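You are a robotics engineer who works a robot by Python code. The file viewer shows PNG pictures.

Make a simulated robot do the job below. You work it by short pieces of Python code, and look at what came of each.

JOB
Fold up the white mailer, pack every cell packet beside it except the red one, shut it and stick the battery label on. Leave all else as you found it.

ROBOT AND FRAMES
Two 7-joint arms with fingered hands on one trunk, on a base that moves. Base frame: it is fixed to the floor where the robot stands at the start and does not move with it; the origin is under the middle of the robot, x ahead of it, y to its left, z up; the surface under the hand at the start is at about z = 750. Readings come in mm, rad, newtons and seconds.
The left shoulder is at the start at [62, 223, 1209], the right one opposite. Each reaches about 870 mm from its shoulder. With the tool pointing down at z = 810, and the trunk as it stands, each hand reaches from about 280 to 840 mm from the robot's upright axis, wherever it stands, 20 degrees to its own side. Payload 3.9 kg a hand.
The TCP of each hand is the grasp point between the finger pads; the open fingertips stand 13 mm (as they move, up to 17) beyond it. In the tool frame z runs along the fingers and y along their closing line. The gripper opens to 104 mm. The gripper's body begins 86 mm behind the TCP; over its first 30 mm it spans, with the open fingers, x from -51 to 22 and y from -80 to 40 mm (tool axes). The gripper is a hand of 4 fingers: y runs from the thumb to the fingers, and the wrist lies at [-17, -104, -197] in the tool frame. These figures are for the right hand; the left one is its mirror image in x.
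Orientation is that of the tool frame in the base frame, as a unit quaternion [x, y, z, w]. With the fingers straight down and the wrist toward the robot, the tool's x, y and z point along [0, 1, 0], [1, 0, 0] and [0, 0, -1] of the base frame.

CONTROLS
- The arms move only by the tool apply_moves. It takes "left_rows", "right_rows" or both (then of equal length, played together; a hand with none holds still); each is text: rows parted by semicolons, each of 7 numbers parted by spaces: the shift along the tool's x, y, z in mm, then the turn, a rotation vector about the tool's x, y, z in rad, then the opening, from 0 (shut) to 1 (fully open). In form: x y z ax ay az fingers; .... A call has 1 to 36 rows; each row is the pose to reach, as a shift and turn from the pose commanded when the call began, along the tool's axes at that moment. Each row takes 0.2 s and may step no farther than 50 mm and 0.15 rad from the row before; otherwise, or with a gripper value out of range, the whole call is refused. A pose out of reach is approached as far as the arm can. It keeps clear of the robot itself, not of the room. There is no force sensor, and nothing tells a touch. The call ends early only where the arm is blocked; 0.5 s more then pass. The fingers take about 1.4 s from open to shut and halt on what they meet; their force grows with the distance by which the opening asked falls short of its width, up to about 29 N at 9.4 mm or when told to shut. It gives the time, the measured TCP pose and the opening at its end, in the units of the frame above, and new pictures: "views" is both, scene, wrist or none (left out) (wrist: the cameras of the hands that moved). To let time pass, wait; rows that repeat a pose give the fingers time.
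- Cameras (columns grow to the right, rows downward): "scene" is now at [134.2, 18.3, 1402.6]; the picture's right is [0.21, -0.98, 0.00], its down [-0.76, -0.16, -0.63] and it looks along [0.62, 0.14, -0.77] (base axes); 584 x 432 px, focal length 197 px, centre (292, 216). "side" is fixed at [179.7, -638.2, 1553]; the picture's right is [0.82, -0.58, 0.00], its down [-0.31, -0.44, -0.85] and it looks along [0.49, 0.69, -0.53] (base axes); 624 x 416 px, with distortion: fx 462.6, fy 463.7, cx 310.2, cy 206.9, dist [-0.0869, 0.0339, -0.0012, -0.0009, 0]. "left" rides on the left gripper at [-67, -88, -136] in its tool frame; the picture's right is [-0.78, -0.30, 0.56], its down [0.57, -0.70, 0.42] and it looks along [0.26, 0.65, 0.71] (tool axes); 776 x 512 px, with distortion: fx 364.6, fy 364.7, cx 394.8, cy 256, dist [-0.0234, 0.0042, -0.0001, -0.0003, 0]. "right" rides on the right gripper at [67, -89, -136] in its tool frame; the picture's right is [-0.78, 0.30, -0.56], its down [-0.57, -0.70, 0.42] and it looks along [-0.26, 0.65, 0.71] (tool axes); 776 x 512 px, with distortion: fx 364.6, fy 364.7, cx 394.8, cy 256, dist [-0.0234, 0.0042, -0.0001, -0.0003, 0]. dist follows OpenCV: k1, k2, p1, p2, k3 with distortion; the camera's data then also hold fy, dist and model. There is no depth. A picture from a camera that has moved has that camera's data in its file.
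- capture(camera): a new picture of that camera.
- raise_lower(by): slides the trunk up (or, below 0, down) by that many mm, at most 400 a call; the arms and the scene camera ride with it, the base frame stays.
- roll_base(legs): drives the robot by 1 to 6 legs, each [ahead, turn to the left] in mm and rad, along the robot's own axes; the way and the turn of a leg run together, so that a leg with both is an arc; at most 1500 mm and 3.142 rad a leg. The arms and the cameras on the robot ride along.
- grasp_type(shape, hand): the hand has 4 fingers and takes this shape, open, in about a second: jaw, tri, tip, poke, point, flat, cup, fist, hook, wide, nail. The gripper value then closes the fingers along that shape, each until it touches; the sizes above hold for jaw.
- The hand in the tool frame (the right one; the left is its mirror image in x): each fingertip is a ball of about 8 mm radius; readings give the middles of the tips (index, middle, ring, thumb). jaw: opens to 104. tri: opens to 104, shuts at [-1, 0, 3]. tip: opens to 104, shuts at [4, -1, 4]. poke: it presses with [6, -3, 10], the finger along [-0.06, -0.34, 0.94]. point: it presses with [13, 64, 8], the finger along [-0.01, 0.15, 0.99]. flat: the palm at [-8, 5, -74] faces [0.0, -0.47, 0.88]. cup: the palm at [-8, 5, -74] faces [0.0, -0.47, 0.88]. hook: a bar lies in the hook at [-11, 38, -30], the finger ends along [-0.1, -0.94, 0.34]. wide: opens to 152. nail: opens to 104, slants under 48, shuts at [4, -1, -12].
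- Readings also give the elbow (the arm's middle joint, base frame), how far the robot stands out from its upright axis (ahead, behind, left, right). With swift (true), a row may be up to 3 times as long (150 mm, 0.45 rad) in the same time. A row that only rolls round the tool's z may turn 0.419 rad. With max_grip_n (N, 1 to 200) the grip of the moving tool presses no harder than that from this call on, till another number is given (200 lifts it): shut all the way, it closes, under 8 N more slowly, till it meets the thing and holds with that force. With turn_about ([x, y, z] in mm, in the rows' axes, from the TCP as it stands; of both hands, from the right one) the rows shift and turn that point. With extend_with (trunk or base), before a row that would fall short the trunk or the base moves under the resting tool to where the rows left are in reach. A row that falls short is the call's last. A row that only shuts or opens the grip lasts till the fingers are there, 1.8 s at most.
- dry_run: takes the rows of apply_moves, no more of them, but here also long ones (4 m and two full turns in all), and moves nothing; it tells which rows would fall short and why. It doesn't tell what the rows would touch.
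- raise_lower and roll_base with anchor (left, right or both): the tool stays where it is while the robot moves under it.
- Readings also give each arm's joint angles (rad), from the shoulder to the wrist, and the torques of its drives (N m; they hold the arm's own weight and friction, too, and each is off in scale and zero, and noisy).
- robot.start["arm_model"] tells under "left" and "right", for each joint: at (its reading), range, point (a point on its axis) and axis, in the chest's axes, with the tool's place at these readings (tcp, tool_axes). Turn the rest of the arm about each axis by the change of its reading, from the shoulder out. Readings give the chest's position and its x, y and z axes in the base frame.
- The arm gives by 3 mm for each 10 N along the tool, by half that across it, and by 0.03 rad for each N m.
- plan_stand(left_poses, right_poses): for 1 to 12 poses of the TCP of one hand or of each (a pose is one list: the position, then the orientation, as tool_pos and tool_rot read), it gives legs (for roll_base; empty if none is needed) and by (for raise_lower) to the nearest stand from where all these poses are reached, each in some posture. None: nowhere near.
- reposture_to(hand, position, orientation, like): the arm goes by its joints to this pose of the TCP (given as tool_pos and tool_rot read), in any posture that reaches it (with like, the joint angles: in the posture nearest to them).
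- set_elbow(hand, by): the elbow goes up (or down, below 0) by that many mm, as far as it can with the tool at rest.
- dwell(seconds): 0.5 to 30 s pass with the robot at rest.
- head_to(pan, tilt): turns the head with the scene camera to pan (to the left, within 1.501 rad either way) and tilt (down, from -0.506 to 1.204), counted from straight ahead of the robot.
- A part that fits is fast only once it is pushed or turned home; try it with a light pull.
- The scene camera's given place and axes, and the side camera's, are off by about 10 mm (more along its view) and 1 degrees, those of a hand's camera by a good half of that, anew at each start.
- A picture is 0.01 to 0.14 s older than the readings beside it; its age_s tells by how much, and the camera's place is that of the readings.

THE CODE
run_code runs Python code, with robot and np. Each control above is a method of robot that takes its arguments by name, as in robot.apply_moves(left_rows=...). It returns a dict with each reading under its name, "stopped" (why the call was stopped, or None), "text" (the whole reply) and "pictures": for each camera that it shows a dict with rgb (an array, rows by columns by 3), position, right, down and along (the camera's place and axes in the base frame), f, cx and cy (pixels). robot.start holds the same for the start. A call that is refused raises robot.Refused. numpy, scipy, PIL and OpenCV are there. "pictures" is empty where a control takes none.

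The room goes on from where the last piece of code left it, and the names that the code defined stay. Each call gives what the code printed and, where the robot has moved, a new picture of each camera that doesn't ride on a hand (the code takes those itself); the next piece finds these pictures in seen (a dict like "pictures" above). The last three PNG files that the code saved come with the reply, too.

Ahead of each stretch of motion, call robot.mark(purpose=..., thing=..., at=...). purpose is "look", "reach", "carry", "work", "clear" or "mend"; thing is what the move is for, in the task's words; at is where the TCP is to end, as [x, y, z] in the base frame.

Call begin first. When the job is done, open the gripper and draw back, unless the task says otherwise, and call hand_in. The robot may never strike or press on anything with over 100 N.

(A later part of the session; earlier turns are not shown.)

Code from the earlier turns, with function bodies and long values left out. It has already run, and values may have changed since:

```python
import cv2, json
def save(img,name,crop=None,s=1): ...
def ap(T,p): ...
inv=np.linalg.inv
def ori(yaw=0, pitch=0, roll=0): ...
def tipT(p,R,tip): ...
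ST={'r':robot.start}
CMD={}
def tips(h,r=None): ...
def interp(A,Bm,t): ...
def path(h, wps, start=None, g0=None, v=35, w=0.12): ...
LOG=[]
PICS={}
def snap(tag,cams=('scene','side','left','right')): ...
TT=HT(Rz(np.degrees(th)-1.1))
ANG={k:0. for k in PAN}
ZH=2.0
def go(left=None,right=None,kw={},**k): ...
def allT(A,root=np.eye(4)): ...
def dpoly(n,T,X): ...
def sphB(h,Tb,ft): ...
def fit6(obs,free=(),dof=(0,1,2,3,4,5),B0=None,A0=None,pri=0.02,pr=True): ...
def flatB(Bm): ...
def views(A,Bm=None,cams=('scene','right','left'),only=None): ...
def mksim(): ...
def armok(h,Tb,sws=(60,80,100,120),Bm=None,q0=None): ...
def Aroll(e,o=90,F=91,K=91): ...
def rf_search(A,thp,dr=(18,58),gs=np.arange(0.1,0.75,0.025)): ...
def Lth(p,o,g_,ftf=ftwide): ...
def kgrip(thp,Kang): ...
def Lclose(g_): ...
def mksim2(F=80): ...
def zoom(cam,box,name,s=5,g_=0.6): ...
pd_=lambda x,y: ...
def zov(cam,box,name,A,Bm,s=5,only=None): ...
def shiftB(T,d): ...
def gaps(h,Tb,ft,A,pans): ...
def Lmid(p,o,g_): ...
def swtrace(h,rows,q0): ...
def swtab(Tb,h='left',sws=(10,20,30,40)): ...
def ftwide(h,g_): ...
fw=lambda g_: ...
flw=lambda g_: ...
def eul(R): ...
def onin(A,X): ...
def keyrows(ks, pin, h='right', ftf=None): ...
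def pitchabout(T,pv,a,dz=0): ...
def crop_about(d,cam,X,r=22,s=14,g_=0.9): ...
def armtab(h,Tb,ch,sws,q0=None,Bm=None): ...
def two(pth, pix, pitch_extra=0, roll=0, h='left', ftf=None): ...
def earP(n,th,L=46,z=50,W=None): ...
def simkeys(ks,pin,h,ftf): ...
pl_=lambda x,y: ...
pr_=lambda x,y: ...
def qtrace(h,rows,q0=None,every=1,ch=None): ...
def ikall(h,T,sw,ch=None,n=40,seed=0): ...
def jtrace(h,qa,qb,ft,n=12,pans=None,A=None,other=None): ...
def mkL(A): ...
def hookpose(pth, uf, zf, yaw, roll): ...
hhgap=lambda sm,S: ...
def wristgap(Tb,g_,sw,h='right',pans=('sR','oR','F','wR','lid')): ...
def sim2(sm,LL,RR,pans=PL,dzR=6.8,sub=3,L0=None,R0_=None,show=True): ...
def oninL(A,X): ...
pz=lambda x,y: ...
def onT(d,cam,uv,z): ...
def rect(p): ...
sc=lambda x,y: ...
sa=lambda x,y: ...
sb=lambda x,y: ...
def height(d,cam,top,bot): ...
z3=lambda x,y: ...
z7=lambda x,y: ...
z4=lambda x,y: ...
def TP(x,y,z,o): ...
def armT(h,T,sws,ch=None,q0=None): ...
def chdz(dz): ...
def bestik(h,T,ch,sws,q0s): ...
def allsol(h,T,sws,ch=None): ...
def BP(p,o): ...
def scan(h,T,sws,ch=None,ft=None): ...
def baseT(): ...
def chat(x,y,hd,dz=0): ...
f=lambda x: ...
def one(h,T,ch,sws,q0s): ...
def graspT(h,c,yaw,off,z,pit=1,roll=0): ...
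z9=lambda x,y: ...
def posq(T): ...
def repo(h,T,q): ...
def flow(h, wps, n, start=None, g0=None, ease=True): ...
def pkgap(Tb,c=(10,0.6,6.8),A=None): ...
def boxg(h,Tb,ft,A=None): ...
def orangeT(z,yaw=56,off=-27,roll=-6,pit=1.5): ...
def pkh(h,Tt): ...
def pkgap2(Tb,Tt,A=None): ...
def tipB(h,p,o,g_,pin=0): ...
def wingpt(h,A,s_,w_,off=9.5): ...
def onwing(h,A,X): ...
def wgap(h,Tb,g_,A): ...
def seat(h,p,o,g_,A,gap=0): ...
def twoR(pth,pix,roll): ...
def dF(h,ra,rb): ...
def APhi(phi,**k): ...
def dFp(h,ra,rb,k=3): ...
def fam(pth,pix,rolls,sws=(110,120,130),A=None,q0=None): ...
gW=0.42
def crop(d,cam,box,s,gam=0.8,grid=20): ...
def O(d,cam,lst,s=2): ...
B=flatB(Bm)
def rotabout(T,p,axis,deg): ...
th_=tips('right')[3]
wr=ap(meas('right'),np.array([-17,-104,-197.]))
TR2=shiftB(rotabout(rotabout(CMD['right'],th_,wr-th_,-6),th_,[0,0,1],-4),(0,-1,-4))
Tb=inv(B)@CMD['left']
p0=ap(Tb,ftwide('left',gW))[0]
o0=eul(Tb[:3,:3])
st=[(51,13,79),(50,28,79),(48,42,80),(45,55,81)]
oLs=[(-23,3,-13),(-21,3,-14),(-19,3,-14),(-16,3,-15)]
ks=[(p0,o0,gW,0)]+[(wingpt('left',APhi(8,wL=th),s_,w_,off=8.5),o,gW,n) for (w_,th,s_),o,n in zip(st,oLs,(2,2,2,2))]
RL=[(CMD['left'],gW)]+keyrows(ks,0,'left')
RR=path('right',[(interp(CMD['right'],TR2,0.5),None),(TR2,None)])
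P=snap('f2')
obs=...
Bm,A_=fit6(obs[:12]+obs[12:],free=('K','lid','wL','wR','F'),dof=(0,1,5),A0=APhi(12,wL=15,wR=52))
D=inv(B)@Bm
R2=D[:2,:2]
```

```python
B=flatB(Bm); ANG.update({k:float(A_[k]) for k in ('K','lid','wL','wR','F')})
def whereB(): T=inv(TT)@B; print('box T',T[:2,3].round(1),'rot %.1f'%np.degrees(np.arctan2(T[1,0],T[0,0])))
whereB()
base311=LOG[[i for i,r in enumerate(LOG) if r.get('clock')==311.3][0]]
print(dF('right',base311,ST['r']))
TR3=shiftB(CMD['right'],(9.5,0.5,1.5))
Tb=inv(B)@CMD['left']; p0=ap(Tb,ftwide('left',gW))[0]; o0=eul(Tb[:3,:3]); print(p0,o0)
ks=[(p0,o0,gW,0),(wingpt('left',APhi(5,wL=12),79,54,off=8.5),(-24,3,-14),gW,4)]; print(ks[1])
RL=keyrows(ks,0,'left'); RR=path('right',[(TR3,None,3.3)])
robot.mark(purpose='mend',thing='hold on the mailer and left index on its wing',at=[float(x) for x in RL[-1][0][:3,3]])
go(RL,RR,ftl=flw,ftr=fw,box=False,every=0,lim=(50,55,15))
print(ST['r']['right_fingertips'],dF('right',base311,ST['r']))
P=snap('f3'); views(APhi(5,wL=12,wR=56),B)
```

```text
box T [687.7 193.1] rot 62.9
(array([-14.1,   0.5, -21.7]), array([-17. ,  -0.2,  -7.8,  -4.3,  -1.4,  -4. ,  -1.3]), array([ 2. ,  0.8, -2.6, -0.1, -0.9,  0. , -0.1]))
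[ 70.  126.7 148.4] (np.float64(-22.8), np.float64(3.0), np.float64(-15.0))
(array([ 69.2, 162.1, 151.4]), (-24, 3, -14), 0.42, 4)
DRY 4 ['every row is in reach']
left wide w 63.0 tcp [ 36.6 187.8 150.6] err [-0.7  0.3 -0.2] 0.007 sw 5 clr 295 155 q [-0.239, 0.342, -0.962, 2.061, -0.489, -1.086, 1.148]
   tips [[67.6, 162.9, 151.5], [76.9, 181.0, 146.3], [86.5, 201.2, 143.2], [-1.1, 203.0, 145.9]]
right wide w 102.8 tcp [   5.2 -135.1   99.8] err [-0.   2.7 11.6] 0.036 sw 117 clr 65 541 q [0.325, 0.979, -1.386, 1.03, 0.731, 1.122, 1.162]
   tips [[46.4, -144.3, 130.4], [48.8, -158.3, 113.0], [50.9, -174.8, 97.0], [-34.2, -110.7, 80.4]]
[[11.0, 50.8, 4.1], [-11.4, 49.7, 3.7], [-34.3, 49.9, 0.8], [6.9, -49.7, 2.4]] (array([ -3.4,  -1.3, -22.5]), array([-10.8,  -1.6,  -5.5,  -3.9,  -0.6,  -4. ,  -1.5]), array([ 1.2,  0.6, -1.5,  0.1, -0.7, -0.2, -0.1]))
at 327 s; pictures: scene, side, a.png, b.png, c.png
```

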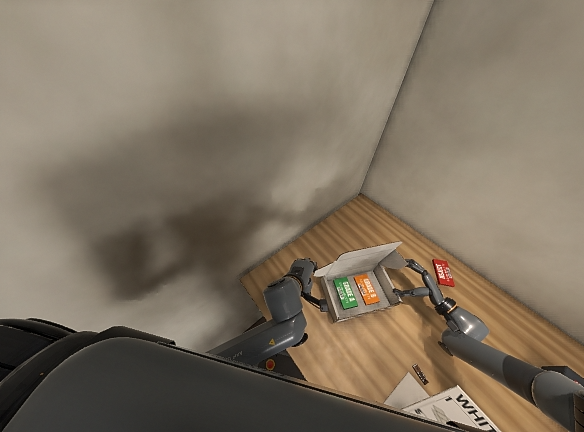

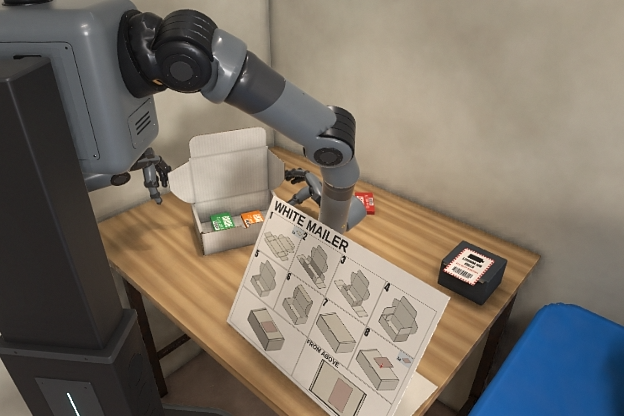

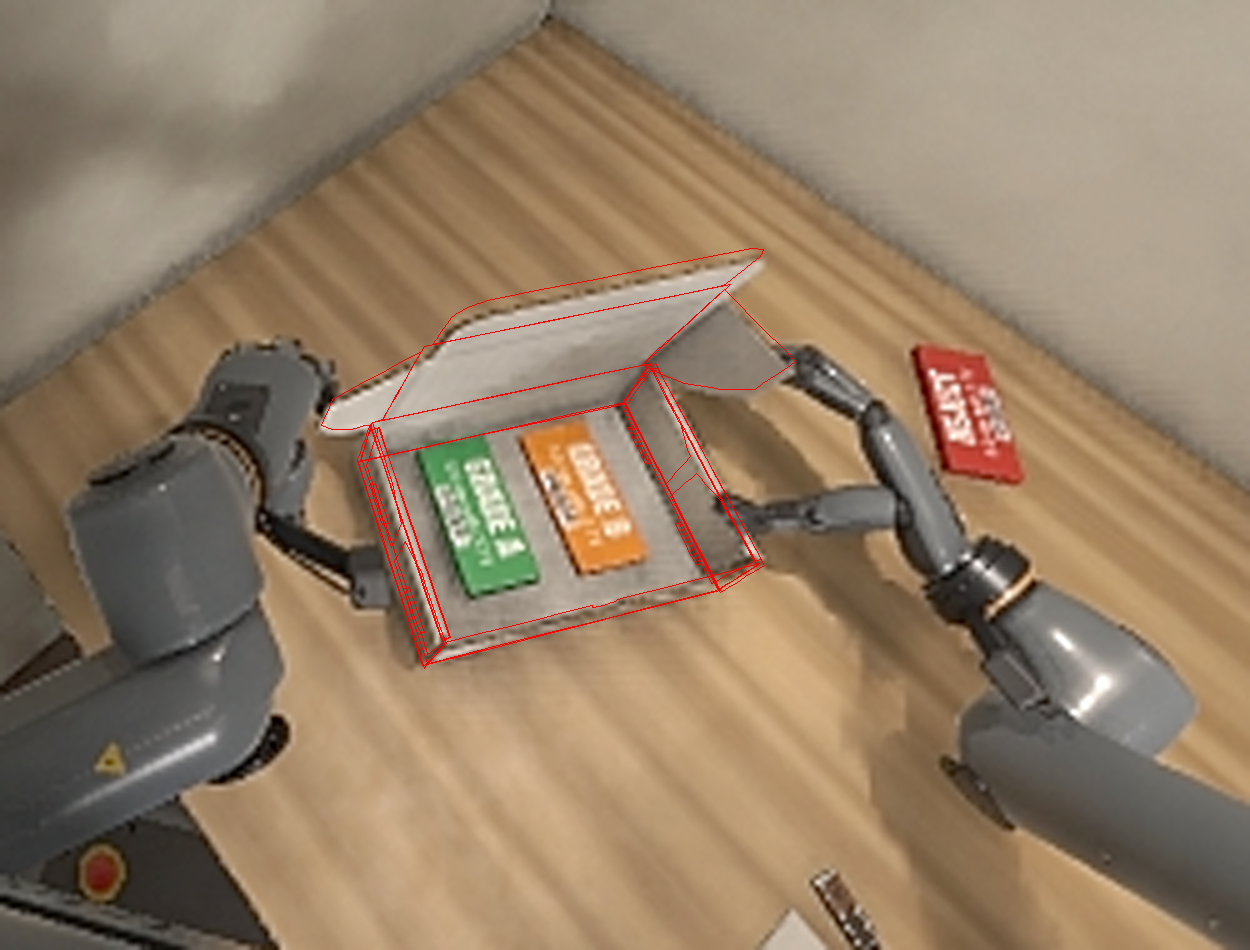

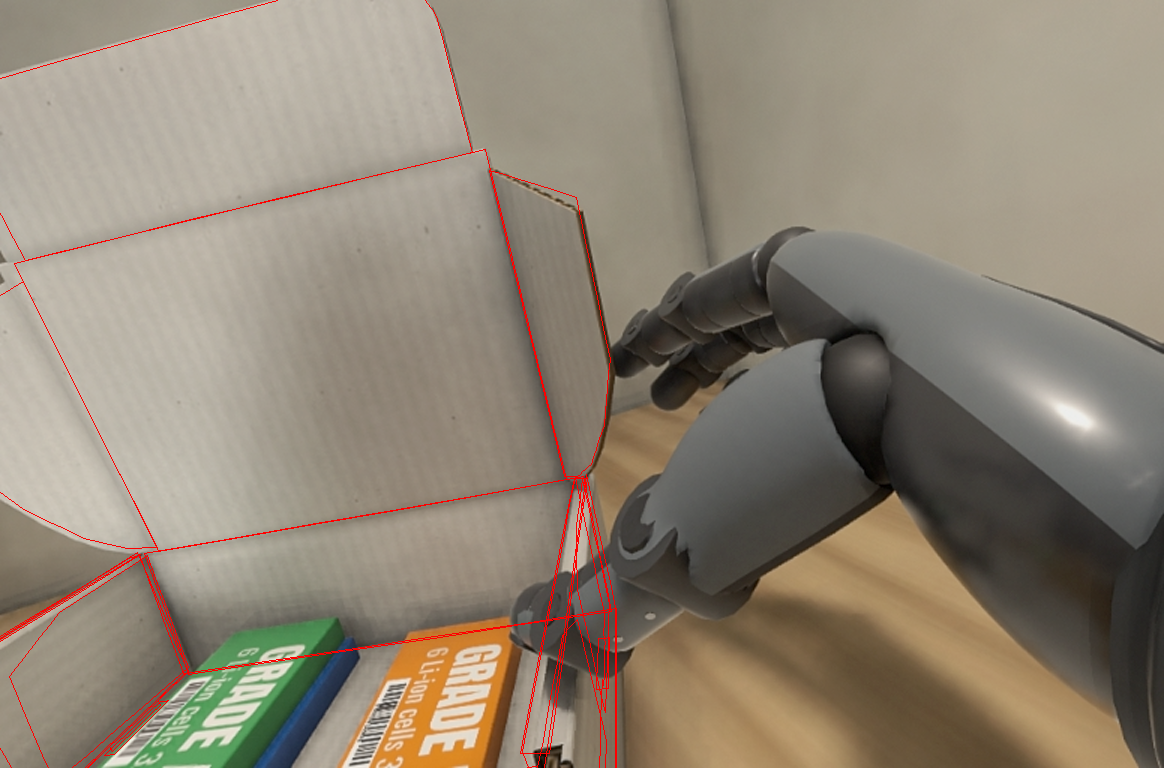

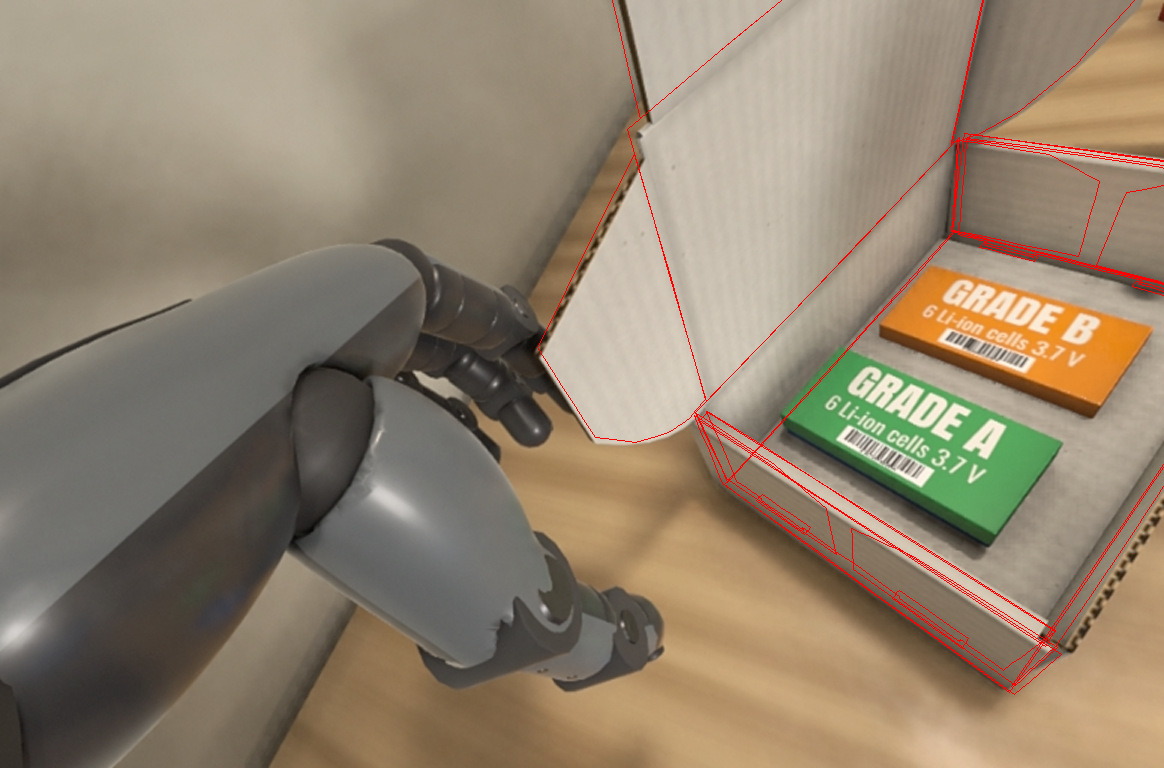

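```python
TR4=shiftB(CMD['right'],(7.5,2,1))
Tb=inv(B)@CMD['left']; p0=ap(Tb,ftwide('left',gW))[0]; o0=eul(Tb[:3,:3])
ks=[(p0,o0,gW,0),(wingpt('left',APhi(11,wL=20),79,53,off=8.5),(-23,3,-14),gW,2),(wingpt('left',APhi(13,wL=36),79,51,off=8.5),(-22,3,-15),gW,3)]; print([k[0].round(1) for k in ks])
RL=[(CMD['left'],gW)]*2+keyrows(ks,0,'left'); RR=path('right',[(TR4,None,4)])
robot.mark(purpose='work',thing='left wing of the mailer lid',at=[float(x) for x in RL[-1][0][:3,3]])
go(RL,RR,ftl=flw,ftr=fw,box=False,every=0,lim=(50,55,15))
print(ST['r']['right_fingertips'],dF('right',base311,ST['r']))
P=snap('f4'); views(APhi(13,wL=36,wR=56),B)
```

```text
[array([ 69.2, 162.1, 151.4]), array([ 53.9, 160.2, 148.5]), array([ 38.6, 153.8, 144.7])]
DRY 7 ['every row is in reach']
left wide w 63.7 tcp [  5.  179.7 144.6] err [-0.9  1.7  0.7] 0.006 sw -3 clr 272 180 q [-0.297, 0.297, -1.016, 2.028, -0.606, -1.079, 1.229]
   tips [[38.7, 155.6, 145.0], [45.4, 174.4, 140.0], [54.3, 194.9, 136.4], [-33.3, 193.4, 140.1]]
right wide w 103.5 tcp [  10.3 -135.7  101.5] err [-2.3  0.1 12.3] 0.042 sw 117 clr 69 542 q [0.337, 0.983, -1.386, 1.037, 0.726, 1.101, 1.173]
   tips [[51.9, -144.7, 131.7], [54.2, -158.7, 114.3], [56.1, -175.2, 98.3], [-34.3, -110.5, 80.7]]
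[[11.0, 50.8, 4.1], [-11.4, 49.7, 3.7], [-34.3, 49.9, 0.8], [6.9, -54.9, 1.0]] (array([ -0.6,   0.8, -23.6]), array([-10. ,  -3.4,  -5.3,  -2.8,  -1.1,  -4.1,  -1.6]), array([ 1.2,  0.5, -1.6,  0.1, -0.4, -0.1, -0.2]))
at 330 s; pictures: scene, side, a.png, b.png, c.png
```

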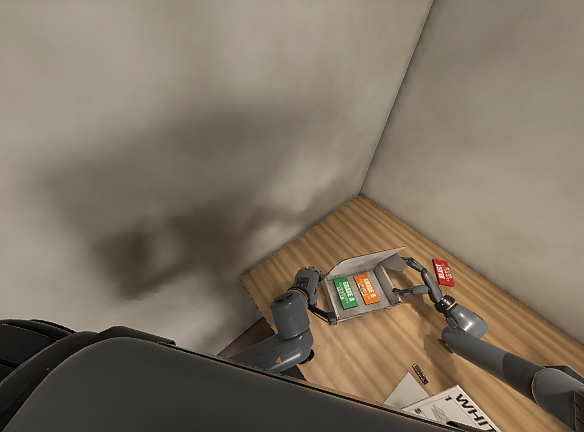

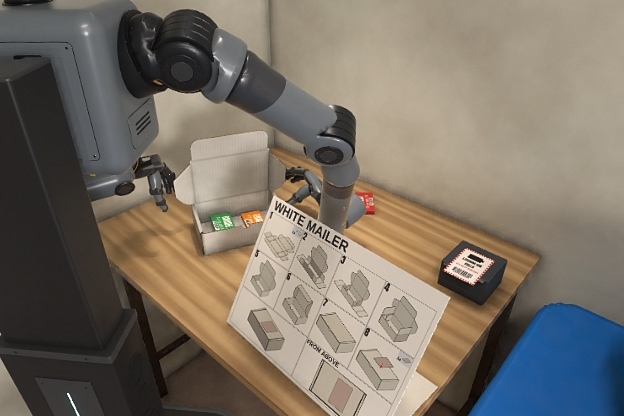

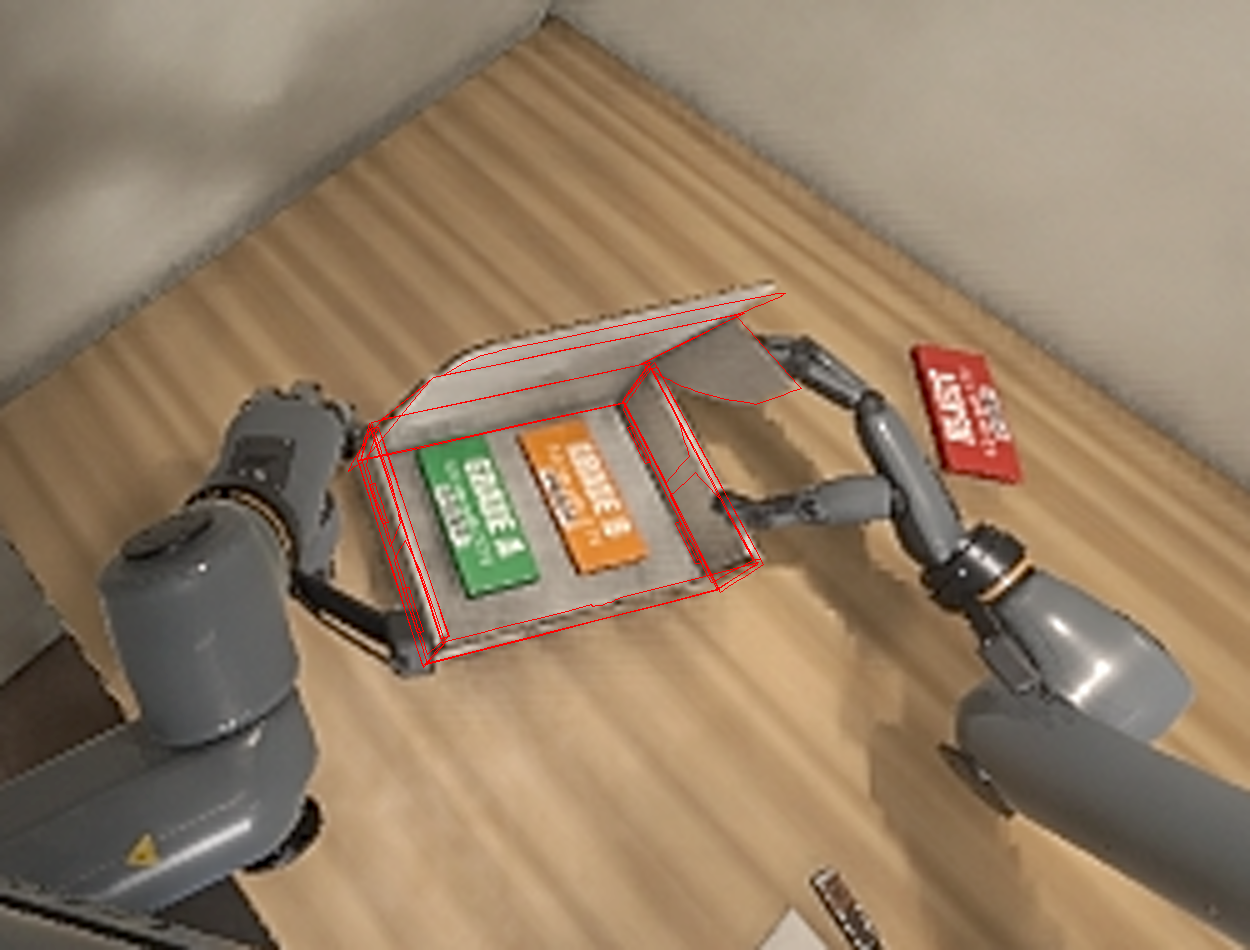

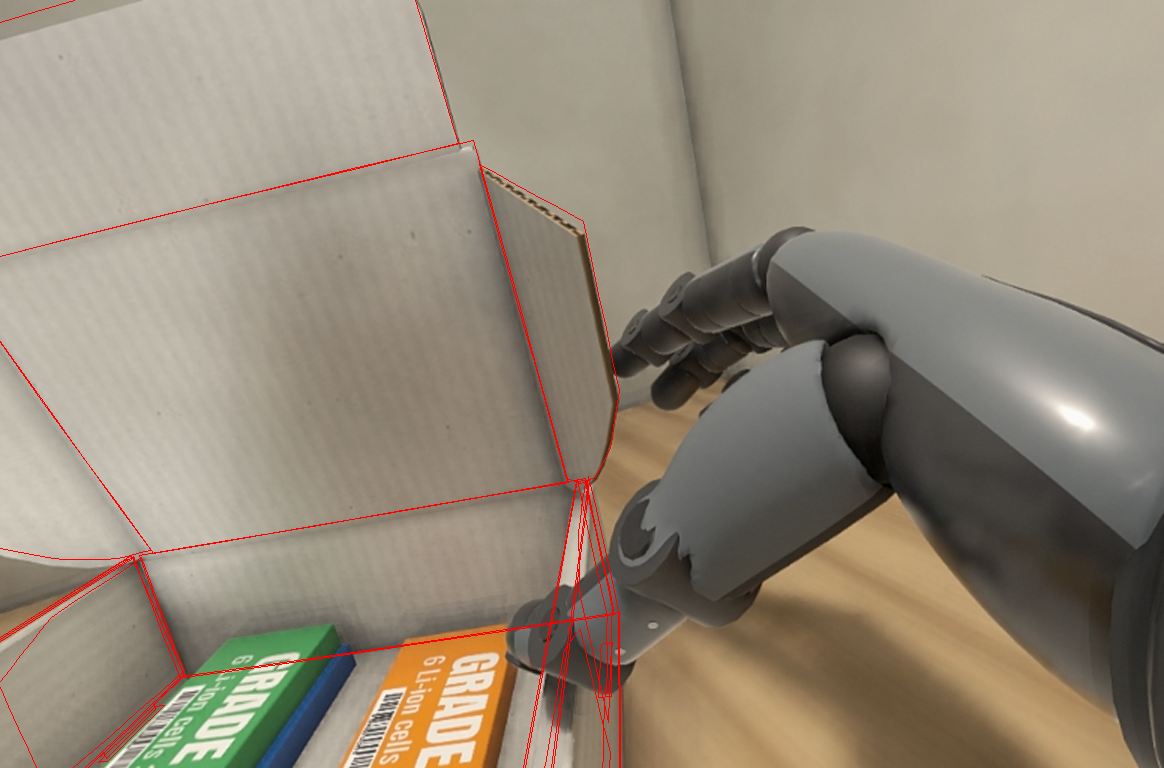

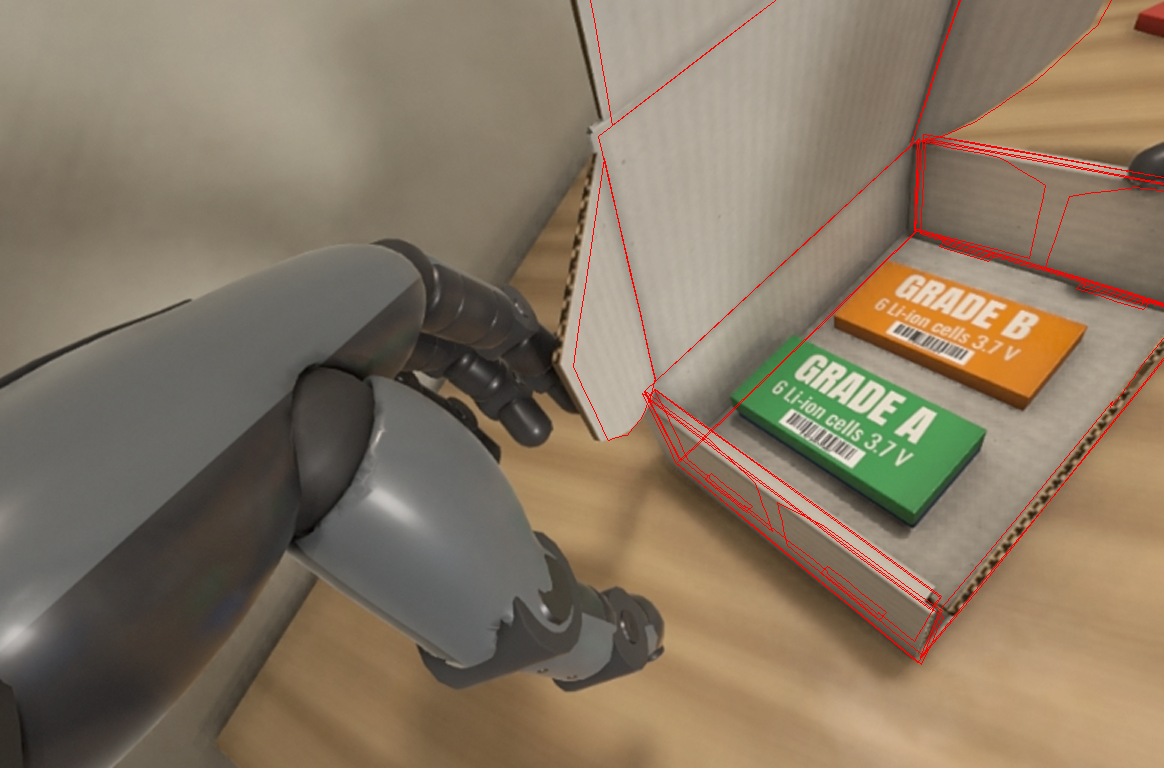

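```python
Tb=inv(B)@CMD['left']; p0=ap(Tb,ftwide('left',gW))[0]; o0=eul(Tb[:3,:3])
st=[(50,50,79),(48,65,79),(46,80,79),(44,93,79),(42,104,79)]; oLs=[(-20,3,-16),(-18,3,-17),(-16,3,-18),(-14,3,-20),(-13,3,-21)]
ks=[(p0,o0,gW,0)]+[(wingpt('left',APhi(13,wL=th),s_,w_,off=8.5),o,gW,n) for (w_,th,s_),o,n in zip(st,oLs,(1,1,1,1,2))]
for (w_,th,s_),k in zip(st,ks[1:]):
    Tb=tipT(k[0],ori(*k[1]),ftwide('left',gW)[0]); A=APhi(13,wL=th); S=sphB('left',Tb,ftwide('left',gW)); d=dpoly('wL',allT(A)['wL'],S[:,:3])[0]-S[:,3]-1.25; i=np.argsort(d)[:3]; print(th,k[0].round(1),[(int(j),round(float(d[j]),1)) for j in i],gaps('left',Tb,ftwide('left',gW),A,('lid','tuck','sL'))[0])
RL=keyrows(ks,0,'left')
robot.mark(purpose='work',thing='left wing of the mailer lid',at=[float(x) for x in RL[-1][0][:3,3]])
go(RL,None,ftl=flw,ftr=fw,box=False,every=0,lim=(50,55,15))
print(ST['r']['left_fingertips'],dF('right',base311,ST['r']))
P=snap('f5'); views(APhi(13,wL=100,wR=56),B)
```

```text
50 [ 29.1 146.2 142.5] [(9, -0.7), (8, 1.7), (7, 4.1)] {'lid': (34.7, 3), 'tuck': (49.5, 2), 'sL': (64.8, 9)}
65 [ 22.2 135.5 140.9] [(9, -0.8), (8, 1.2), (7, 3.1)] {'lid': (28.3, 3), 'tuck': (43.3, 2), 'sL': (59.9, 9)}
80 [ 18.4 123.9 140. ] [(9, -0.8), (8, 0.5), (7, 1.8)] {'lid': (21.9, 3), 'tuck': (36.9, 2), 'sL': (55.3, 19)}
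93 [ 17.9 113.7 139.9] [(9, -0.7), (8, 0.0), (7, 0.8)] {'lid': (16.8, 3), 'tuck': (31.8, 2), 'sL': (51.3, 19)}
104 [ 19.4 105.6 140.2] [(9, -0.8), (8, -0.5), (7, -0.3)] {'lid': (12.0, 3), 'tuck': (26.8, 2), 'sL': (49.8, 19)}
DRY 6 ['every row is in reach']
left wide w 63.4 tcp [-16.  124.9 139.6] err [0.8 0.6 1.2] 0.007 sw -4 clr 218 184 q [-0.192, 0.197, -1.133, 1.847, -0.73, -1.129, 1.58]
   tips [[19.5, 106.3, 141.5], [24.7, 125.3, 134.1], [30.3, 146.4, 128.2], [-56.0, 132.2, 135.1]]
[[-10.1, 38.6, 4.1], [10.9, 39.4, 4.0], [33.4, 40.2, 1.7], [-0.2, -40.8, 2.5]] (array([ -0.4,   0.8, -24. ]), array([-9.7, -3.5, -5.8, -2.9, -1. , -4. , -1.6]), array([ 0.9,  0.4, -1.1,  0.2, -0.5, -0.2, -0.2]))
at 333 s; pictures: scene, side, a.png, b.png, c.png
```

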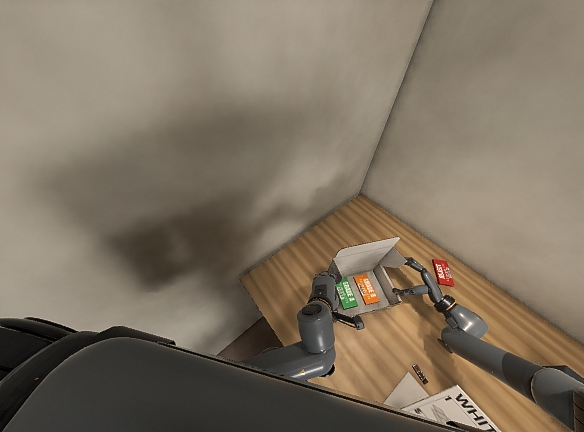

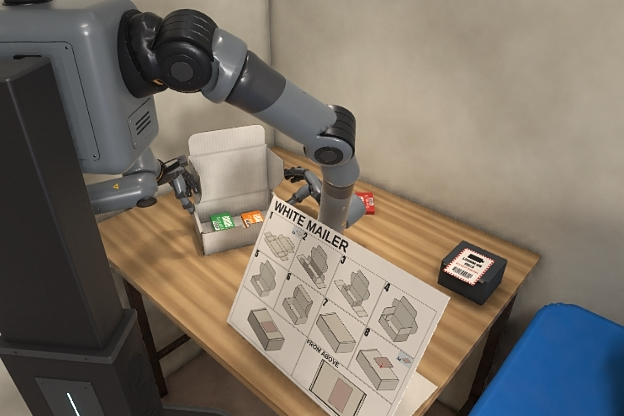

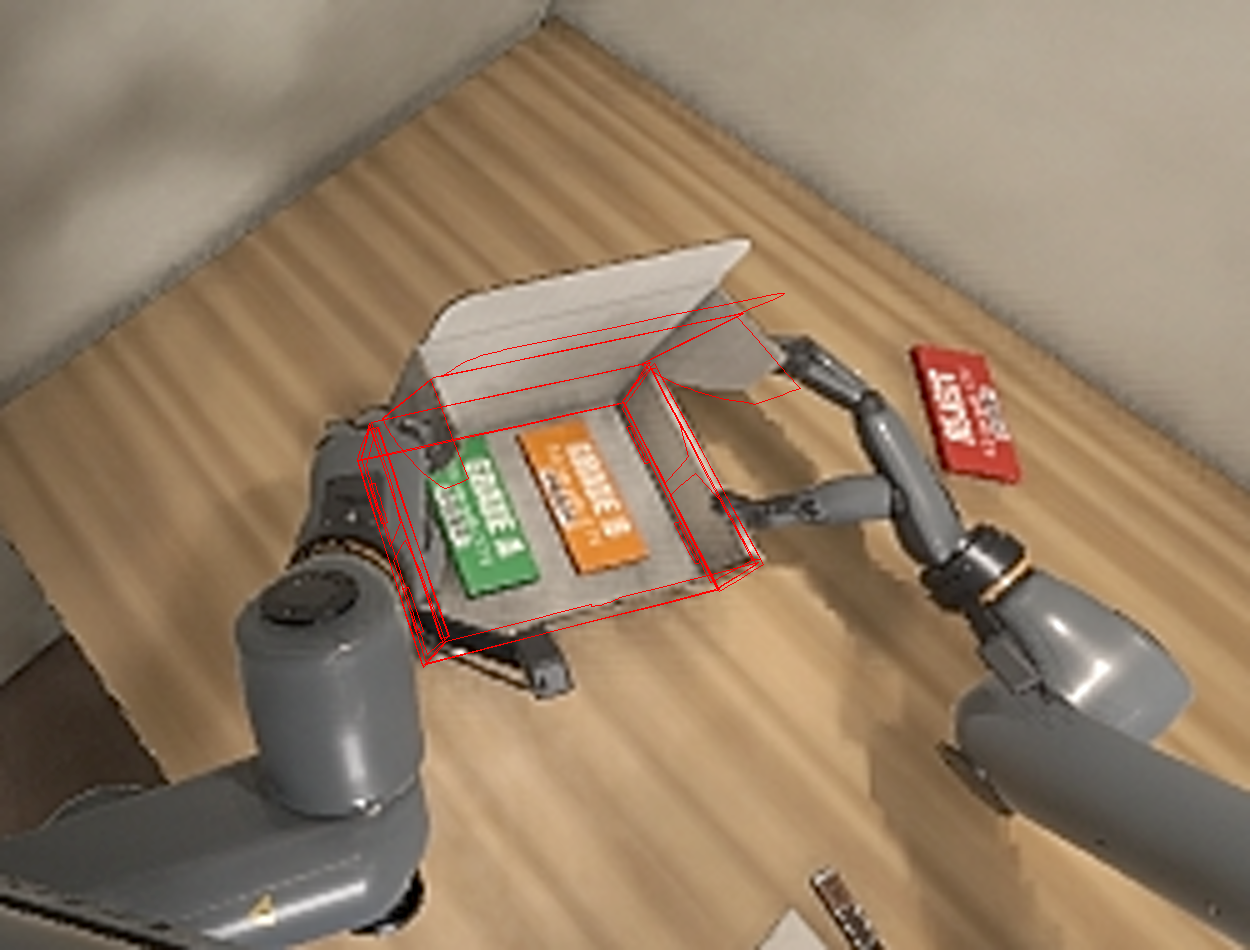

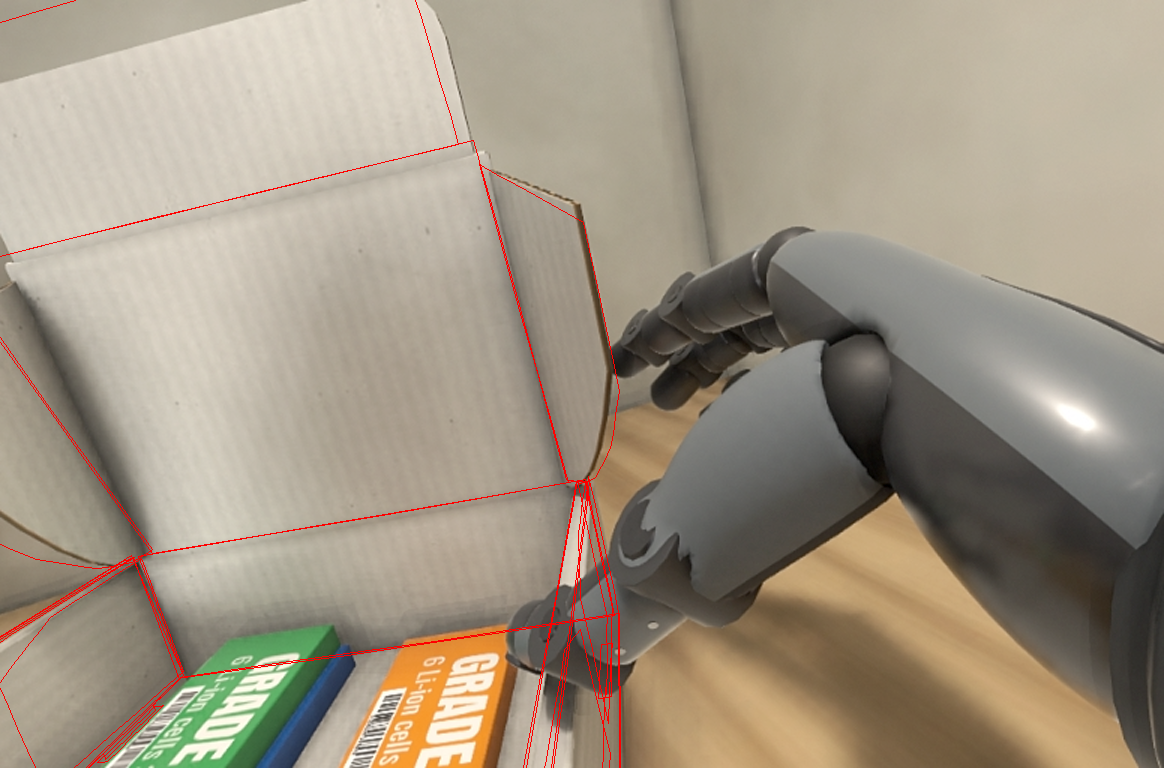

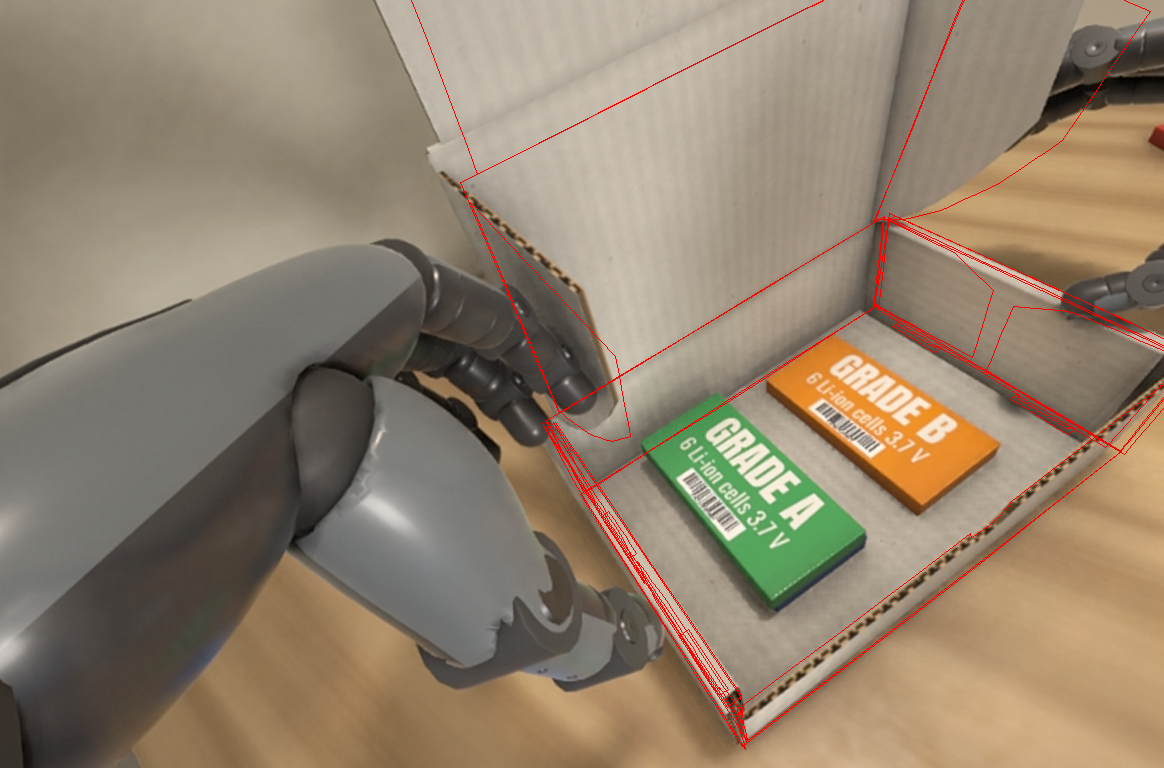

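```python
save(cv2.resize(P['left']['rgb'],None,fx=2,fy=2,interpolation=cv2.INTER_CUBIC),'a.png')
save(cv2.resize(P['right']['rgb'],None,fx=2,fy=2,interpolation=cv2.INTER_CUBIC),'b.png')
ims=[]
for k in ('d12','e1','e2','e3','e4','e5','e6','e8','f5'):
    im=cv2.resize(PICS[k]['side']['rgb'][105:255,140:310],None,fx=3,fy=3,interpolation=cv2.INTER_CUBIC).copy(); cv2.putText(im,k,(5,20),0,0.7,(255,0,0),2); ims.append(im)
save(np.vstack([np.hstack(ims[i:i+3]) for i in range(0,9,3)]),'c.png')
```

```text
at 333 s; pictures: a.png, b.png, c.png
```

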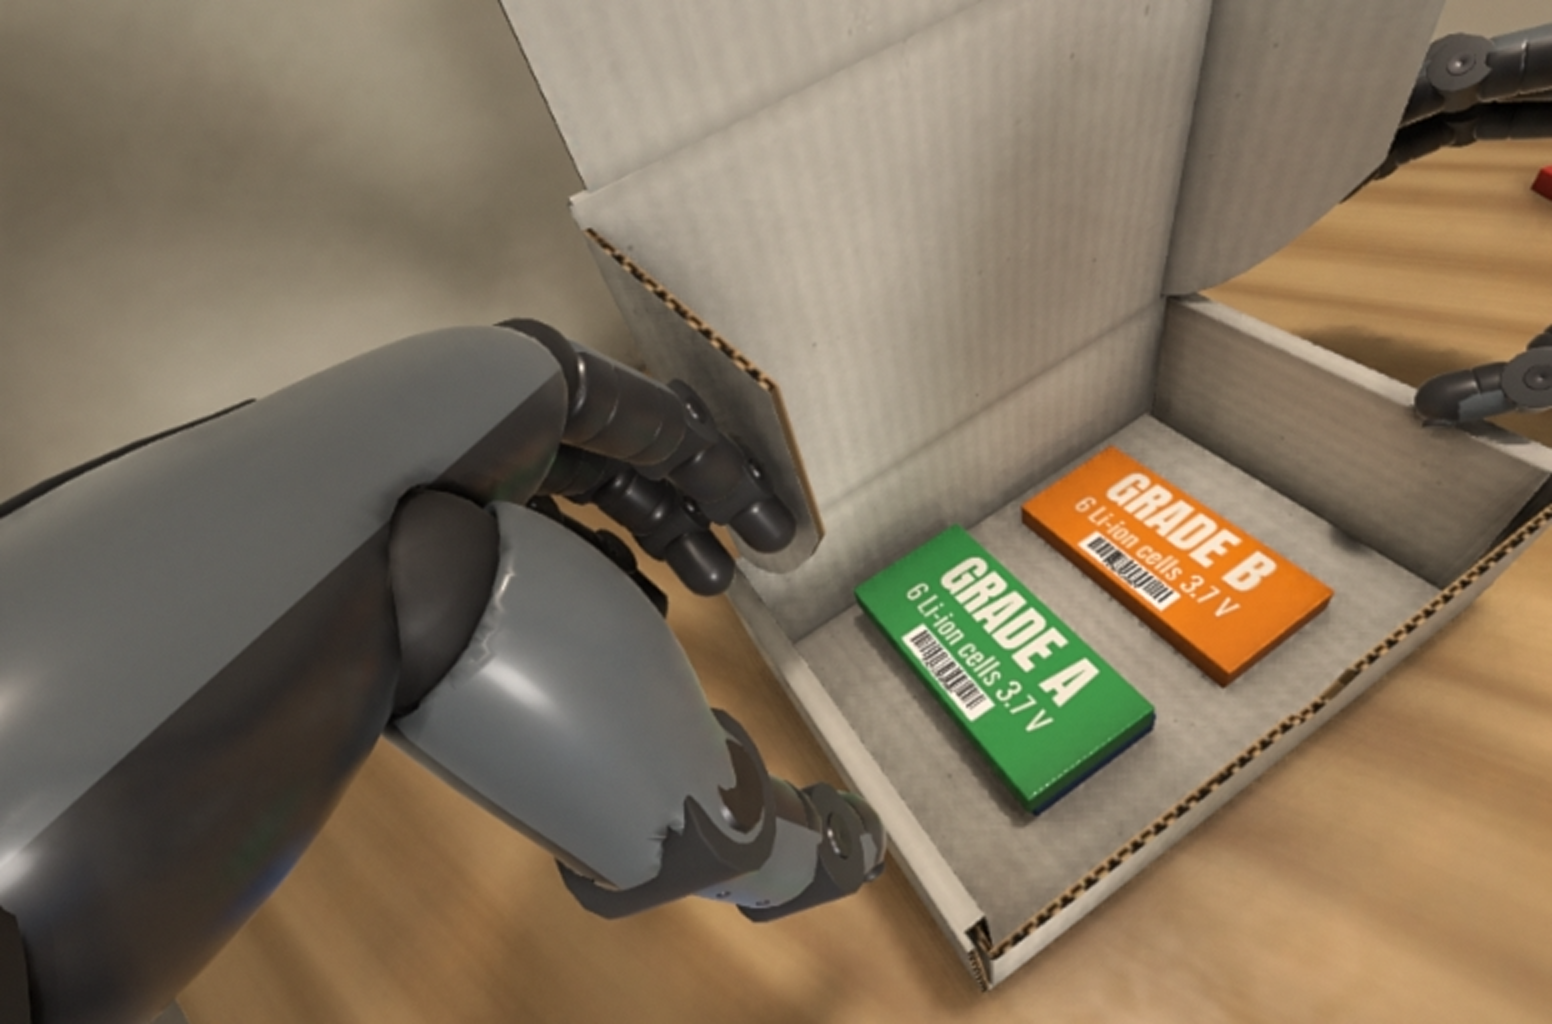

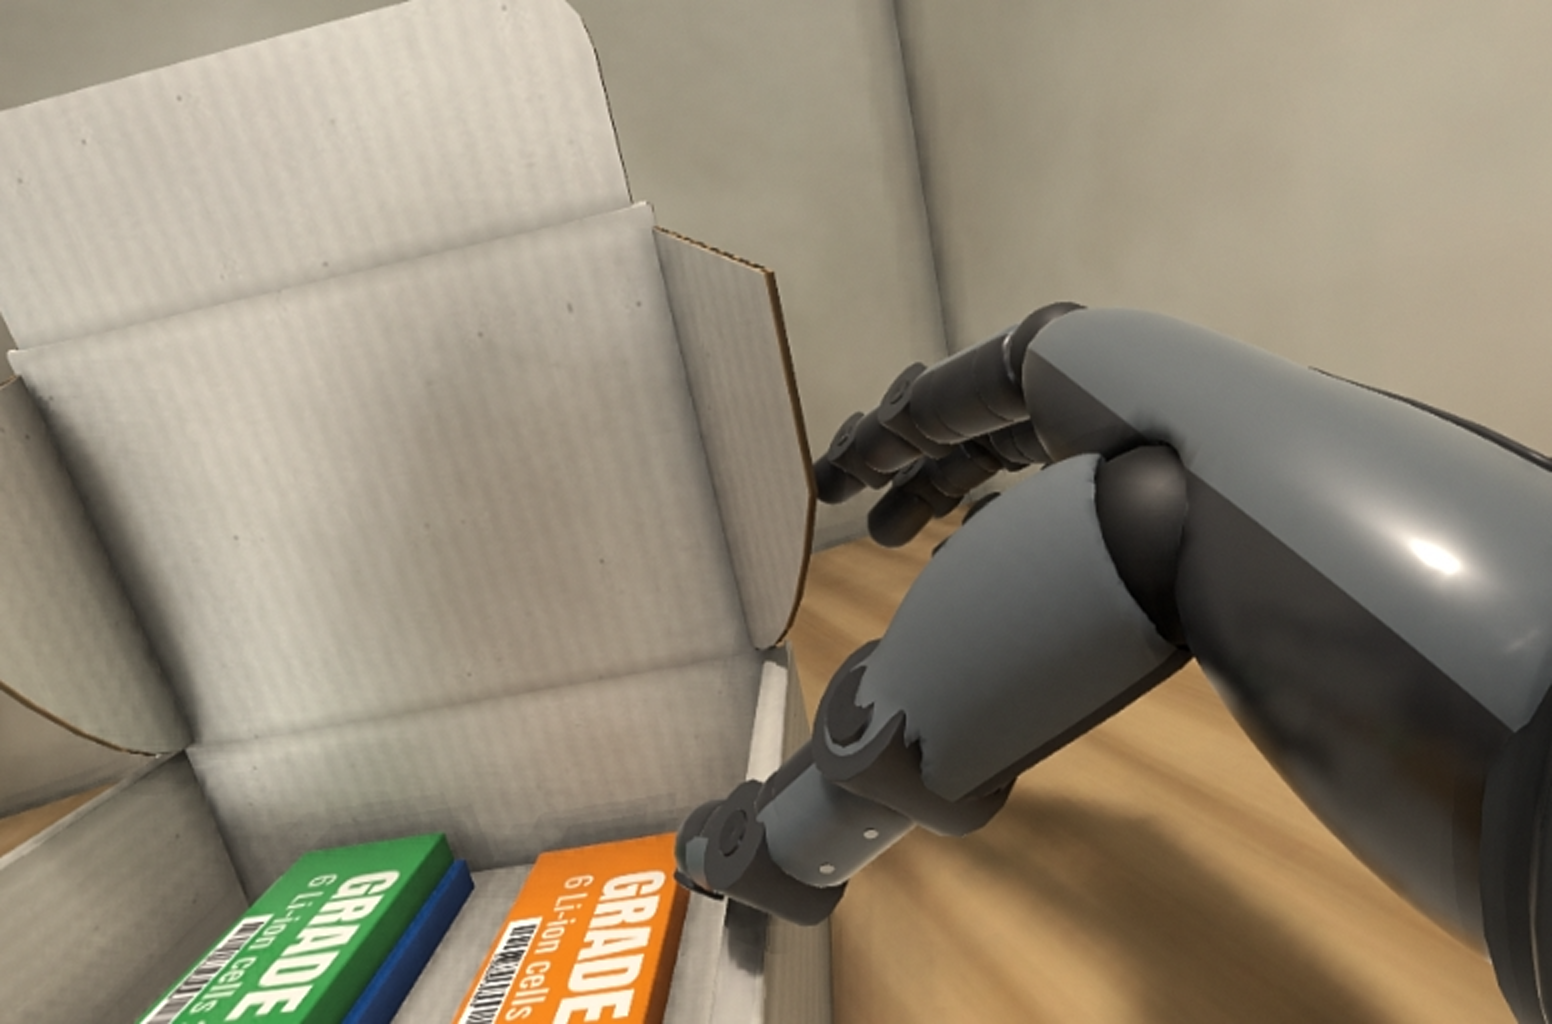

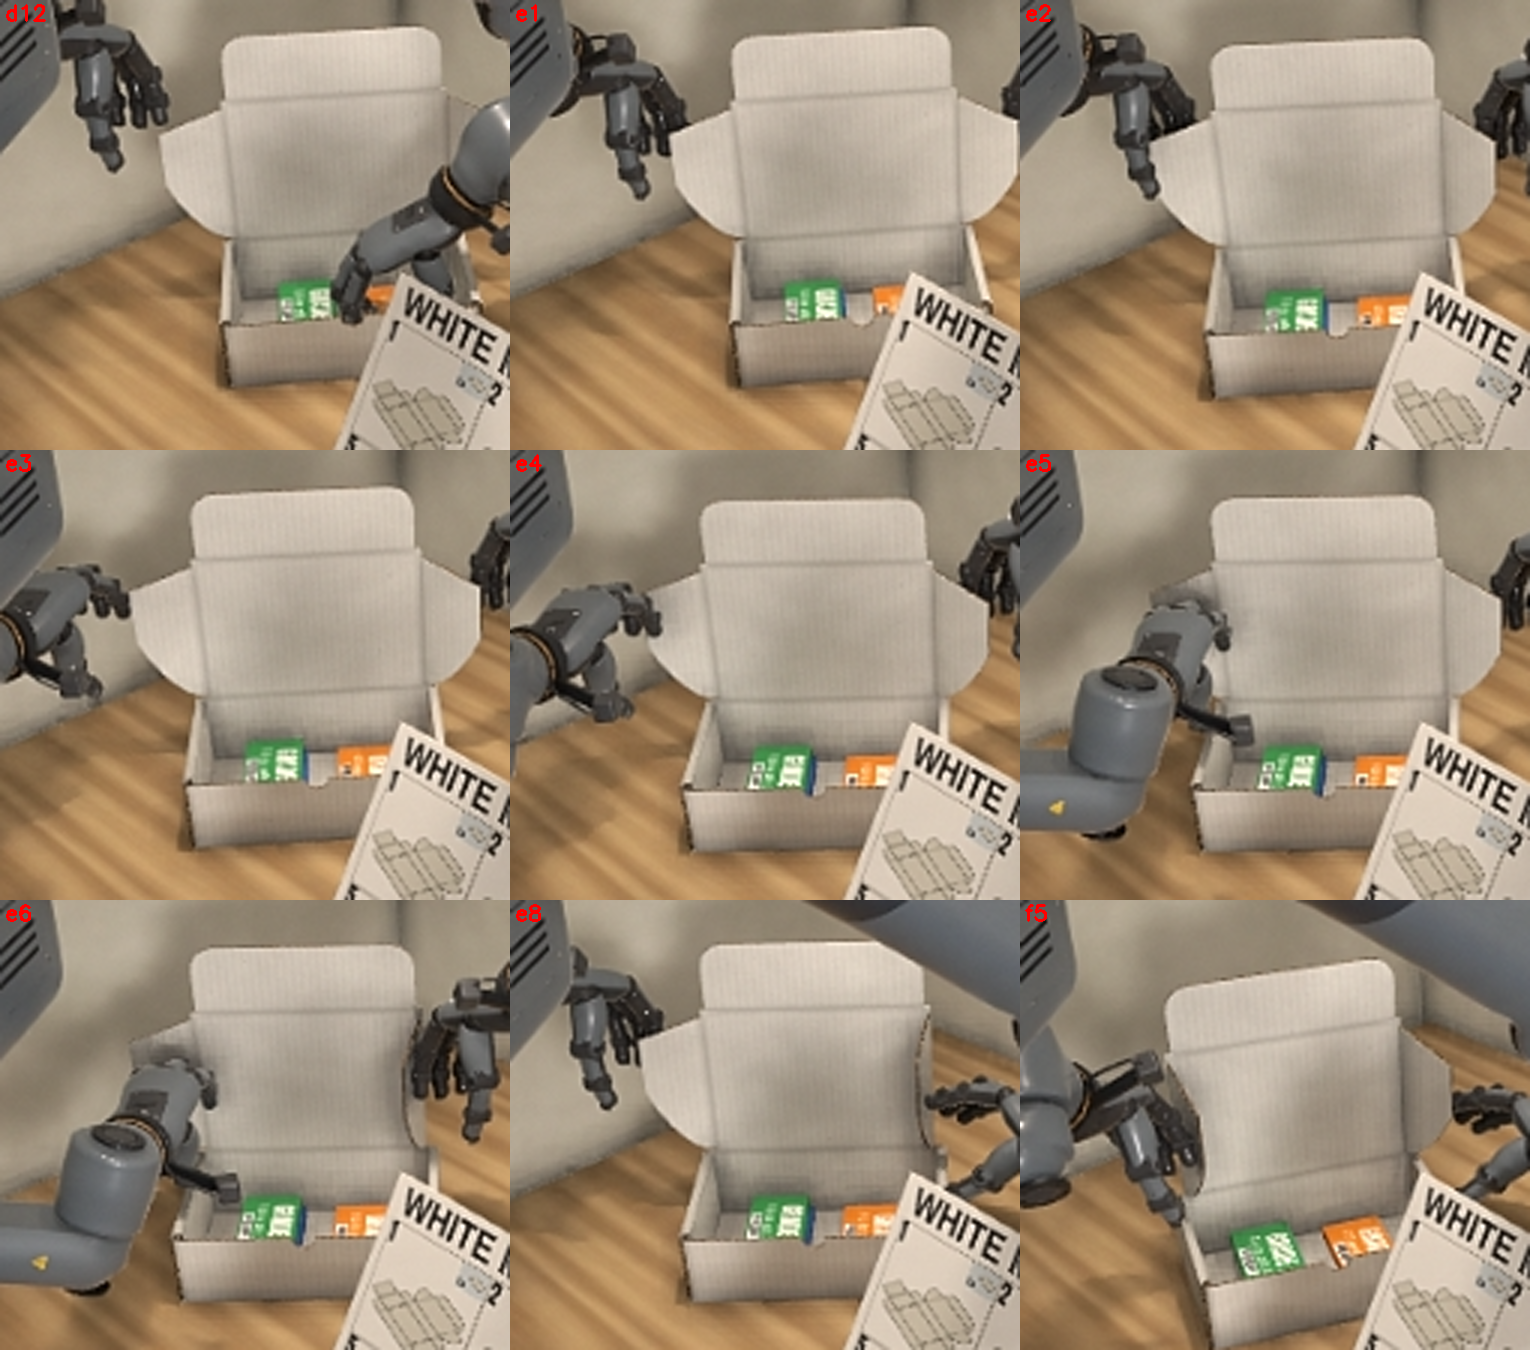

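```python
obs=O(P,'left',[('lid',(294,107.5),(574,201)),('wL',(286,107.5),(588,230)),('wL',(267,169),(772,386)),('wL',(213,169),(822,538)),('lid',(146,-107.5),(1167,294)),('F',(-146.5,115.5),(990,956)),('floor',(-75.5,115.5),(988,988))])+\
    O(P,'right',[('lid',(294,-107.5),(648,204)),('lid',(294,107.5),(12,353)),('lid',(146,107.5),(190,747)),('wR',(267,-169),(770,272)),('wR',(286,-107.5),(655,230)),('wR',(213,-169),(813,497)),('lid',(146,-107.5),(755,648))])
Bm,A_=fit6(obs,free=('K','lid','wL','wR','F'),dof=(0,1,5),A0=APhi(2,wL=100,wR=56))
print('phi',A_['K']+A_['lid']-90)
for h in ('left','right'): print(h,onwing(h,A_,ap(inv(Bm),tips(h))[0]),ap(inv(Bm),tips(h))[[0,3]].round(1).tolist())
Ts=allT(A_); e=ap(Ts['lid'],np.array([[146.5,0,ZH],[294,0,ZH]])); print(e)
ims=[]
for k in ('e1','e8'):
    ims.append(cv2.resize(PICS[k]['left']['rgb'],None,fx=1,fy=1)); ims.append(cv2.resize(PICS[k]['right']['rgb'],None,fx=1,fy=1))
save(np.vstack([np.hstack(ims[:2]),np.hstack(ims[2:])]),'a.png')
```

```text
pose [1.  0.9 0.  0.  0.  0.2] {'K': 87.2, 'lid': 7.5, 'wL': 102.9, 'wR': 57.8, 'F': 87.5} res [ 0.2 -0.2  0.4  0.5  1.4  2.4 -1.1 -2.  -3.3  0.8 -1.   0.7  2.2  0.5 -1.5 -6.  -4.  -3.1  6.6 -5.2 -2.8 -7.  -1.5 -4.6 -1.3 -8.   0.1 -3.3]
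phi 4.716779400126157
left [[73.3, 53.4, 10.1]] [[18.8, 105.4, 141.5], [-56.6, 131.5, 135.1]]
right [[61.0, 40.2, 20.0]] [[50.6, -145.8, 131.8], [-35.4, -111.3, 80.8]]
[[ 78.9   0.   72.9]
 [ 66.8   0.  219.9]]
at 333 s; pictures: a.png
```

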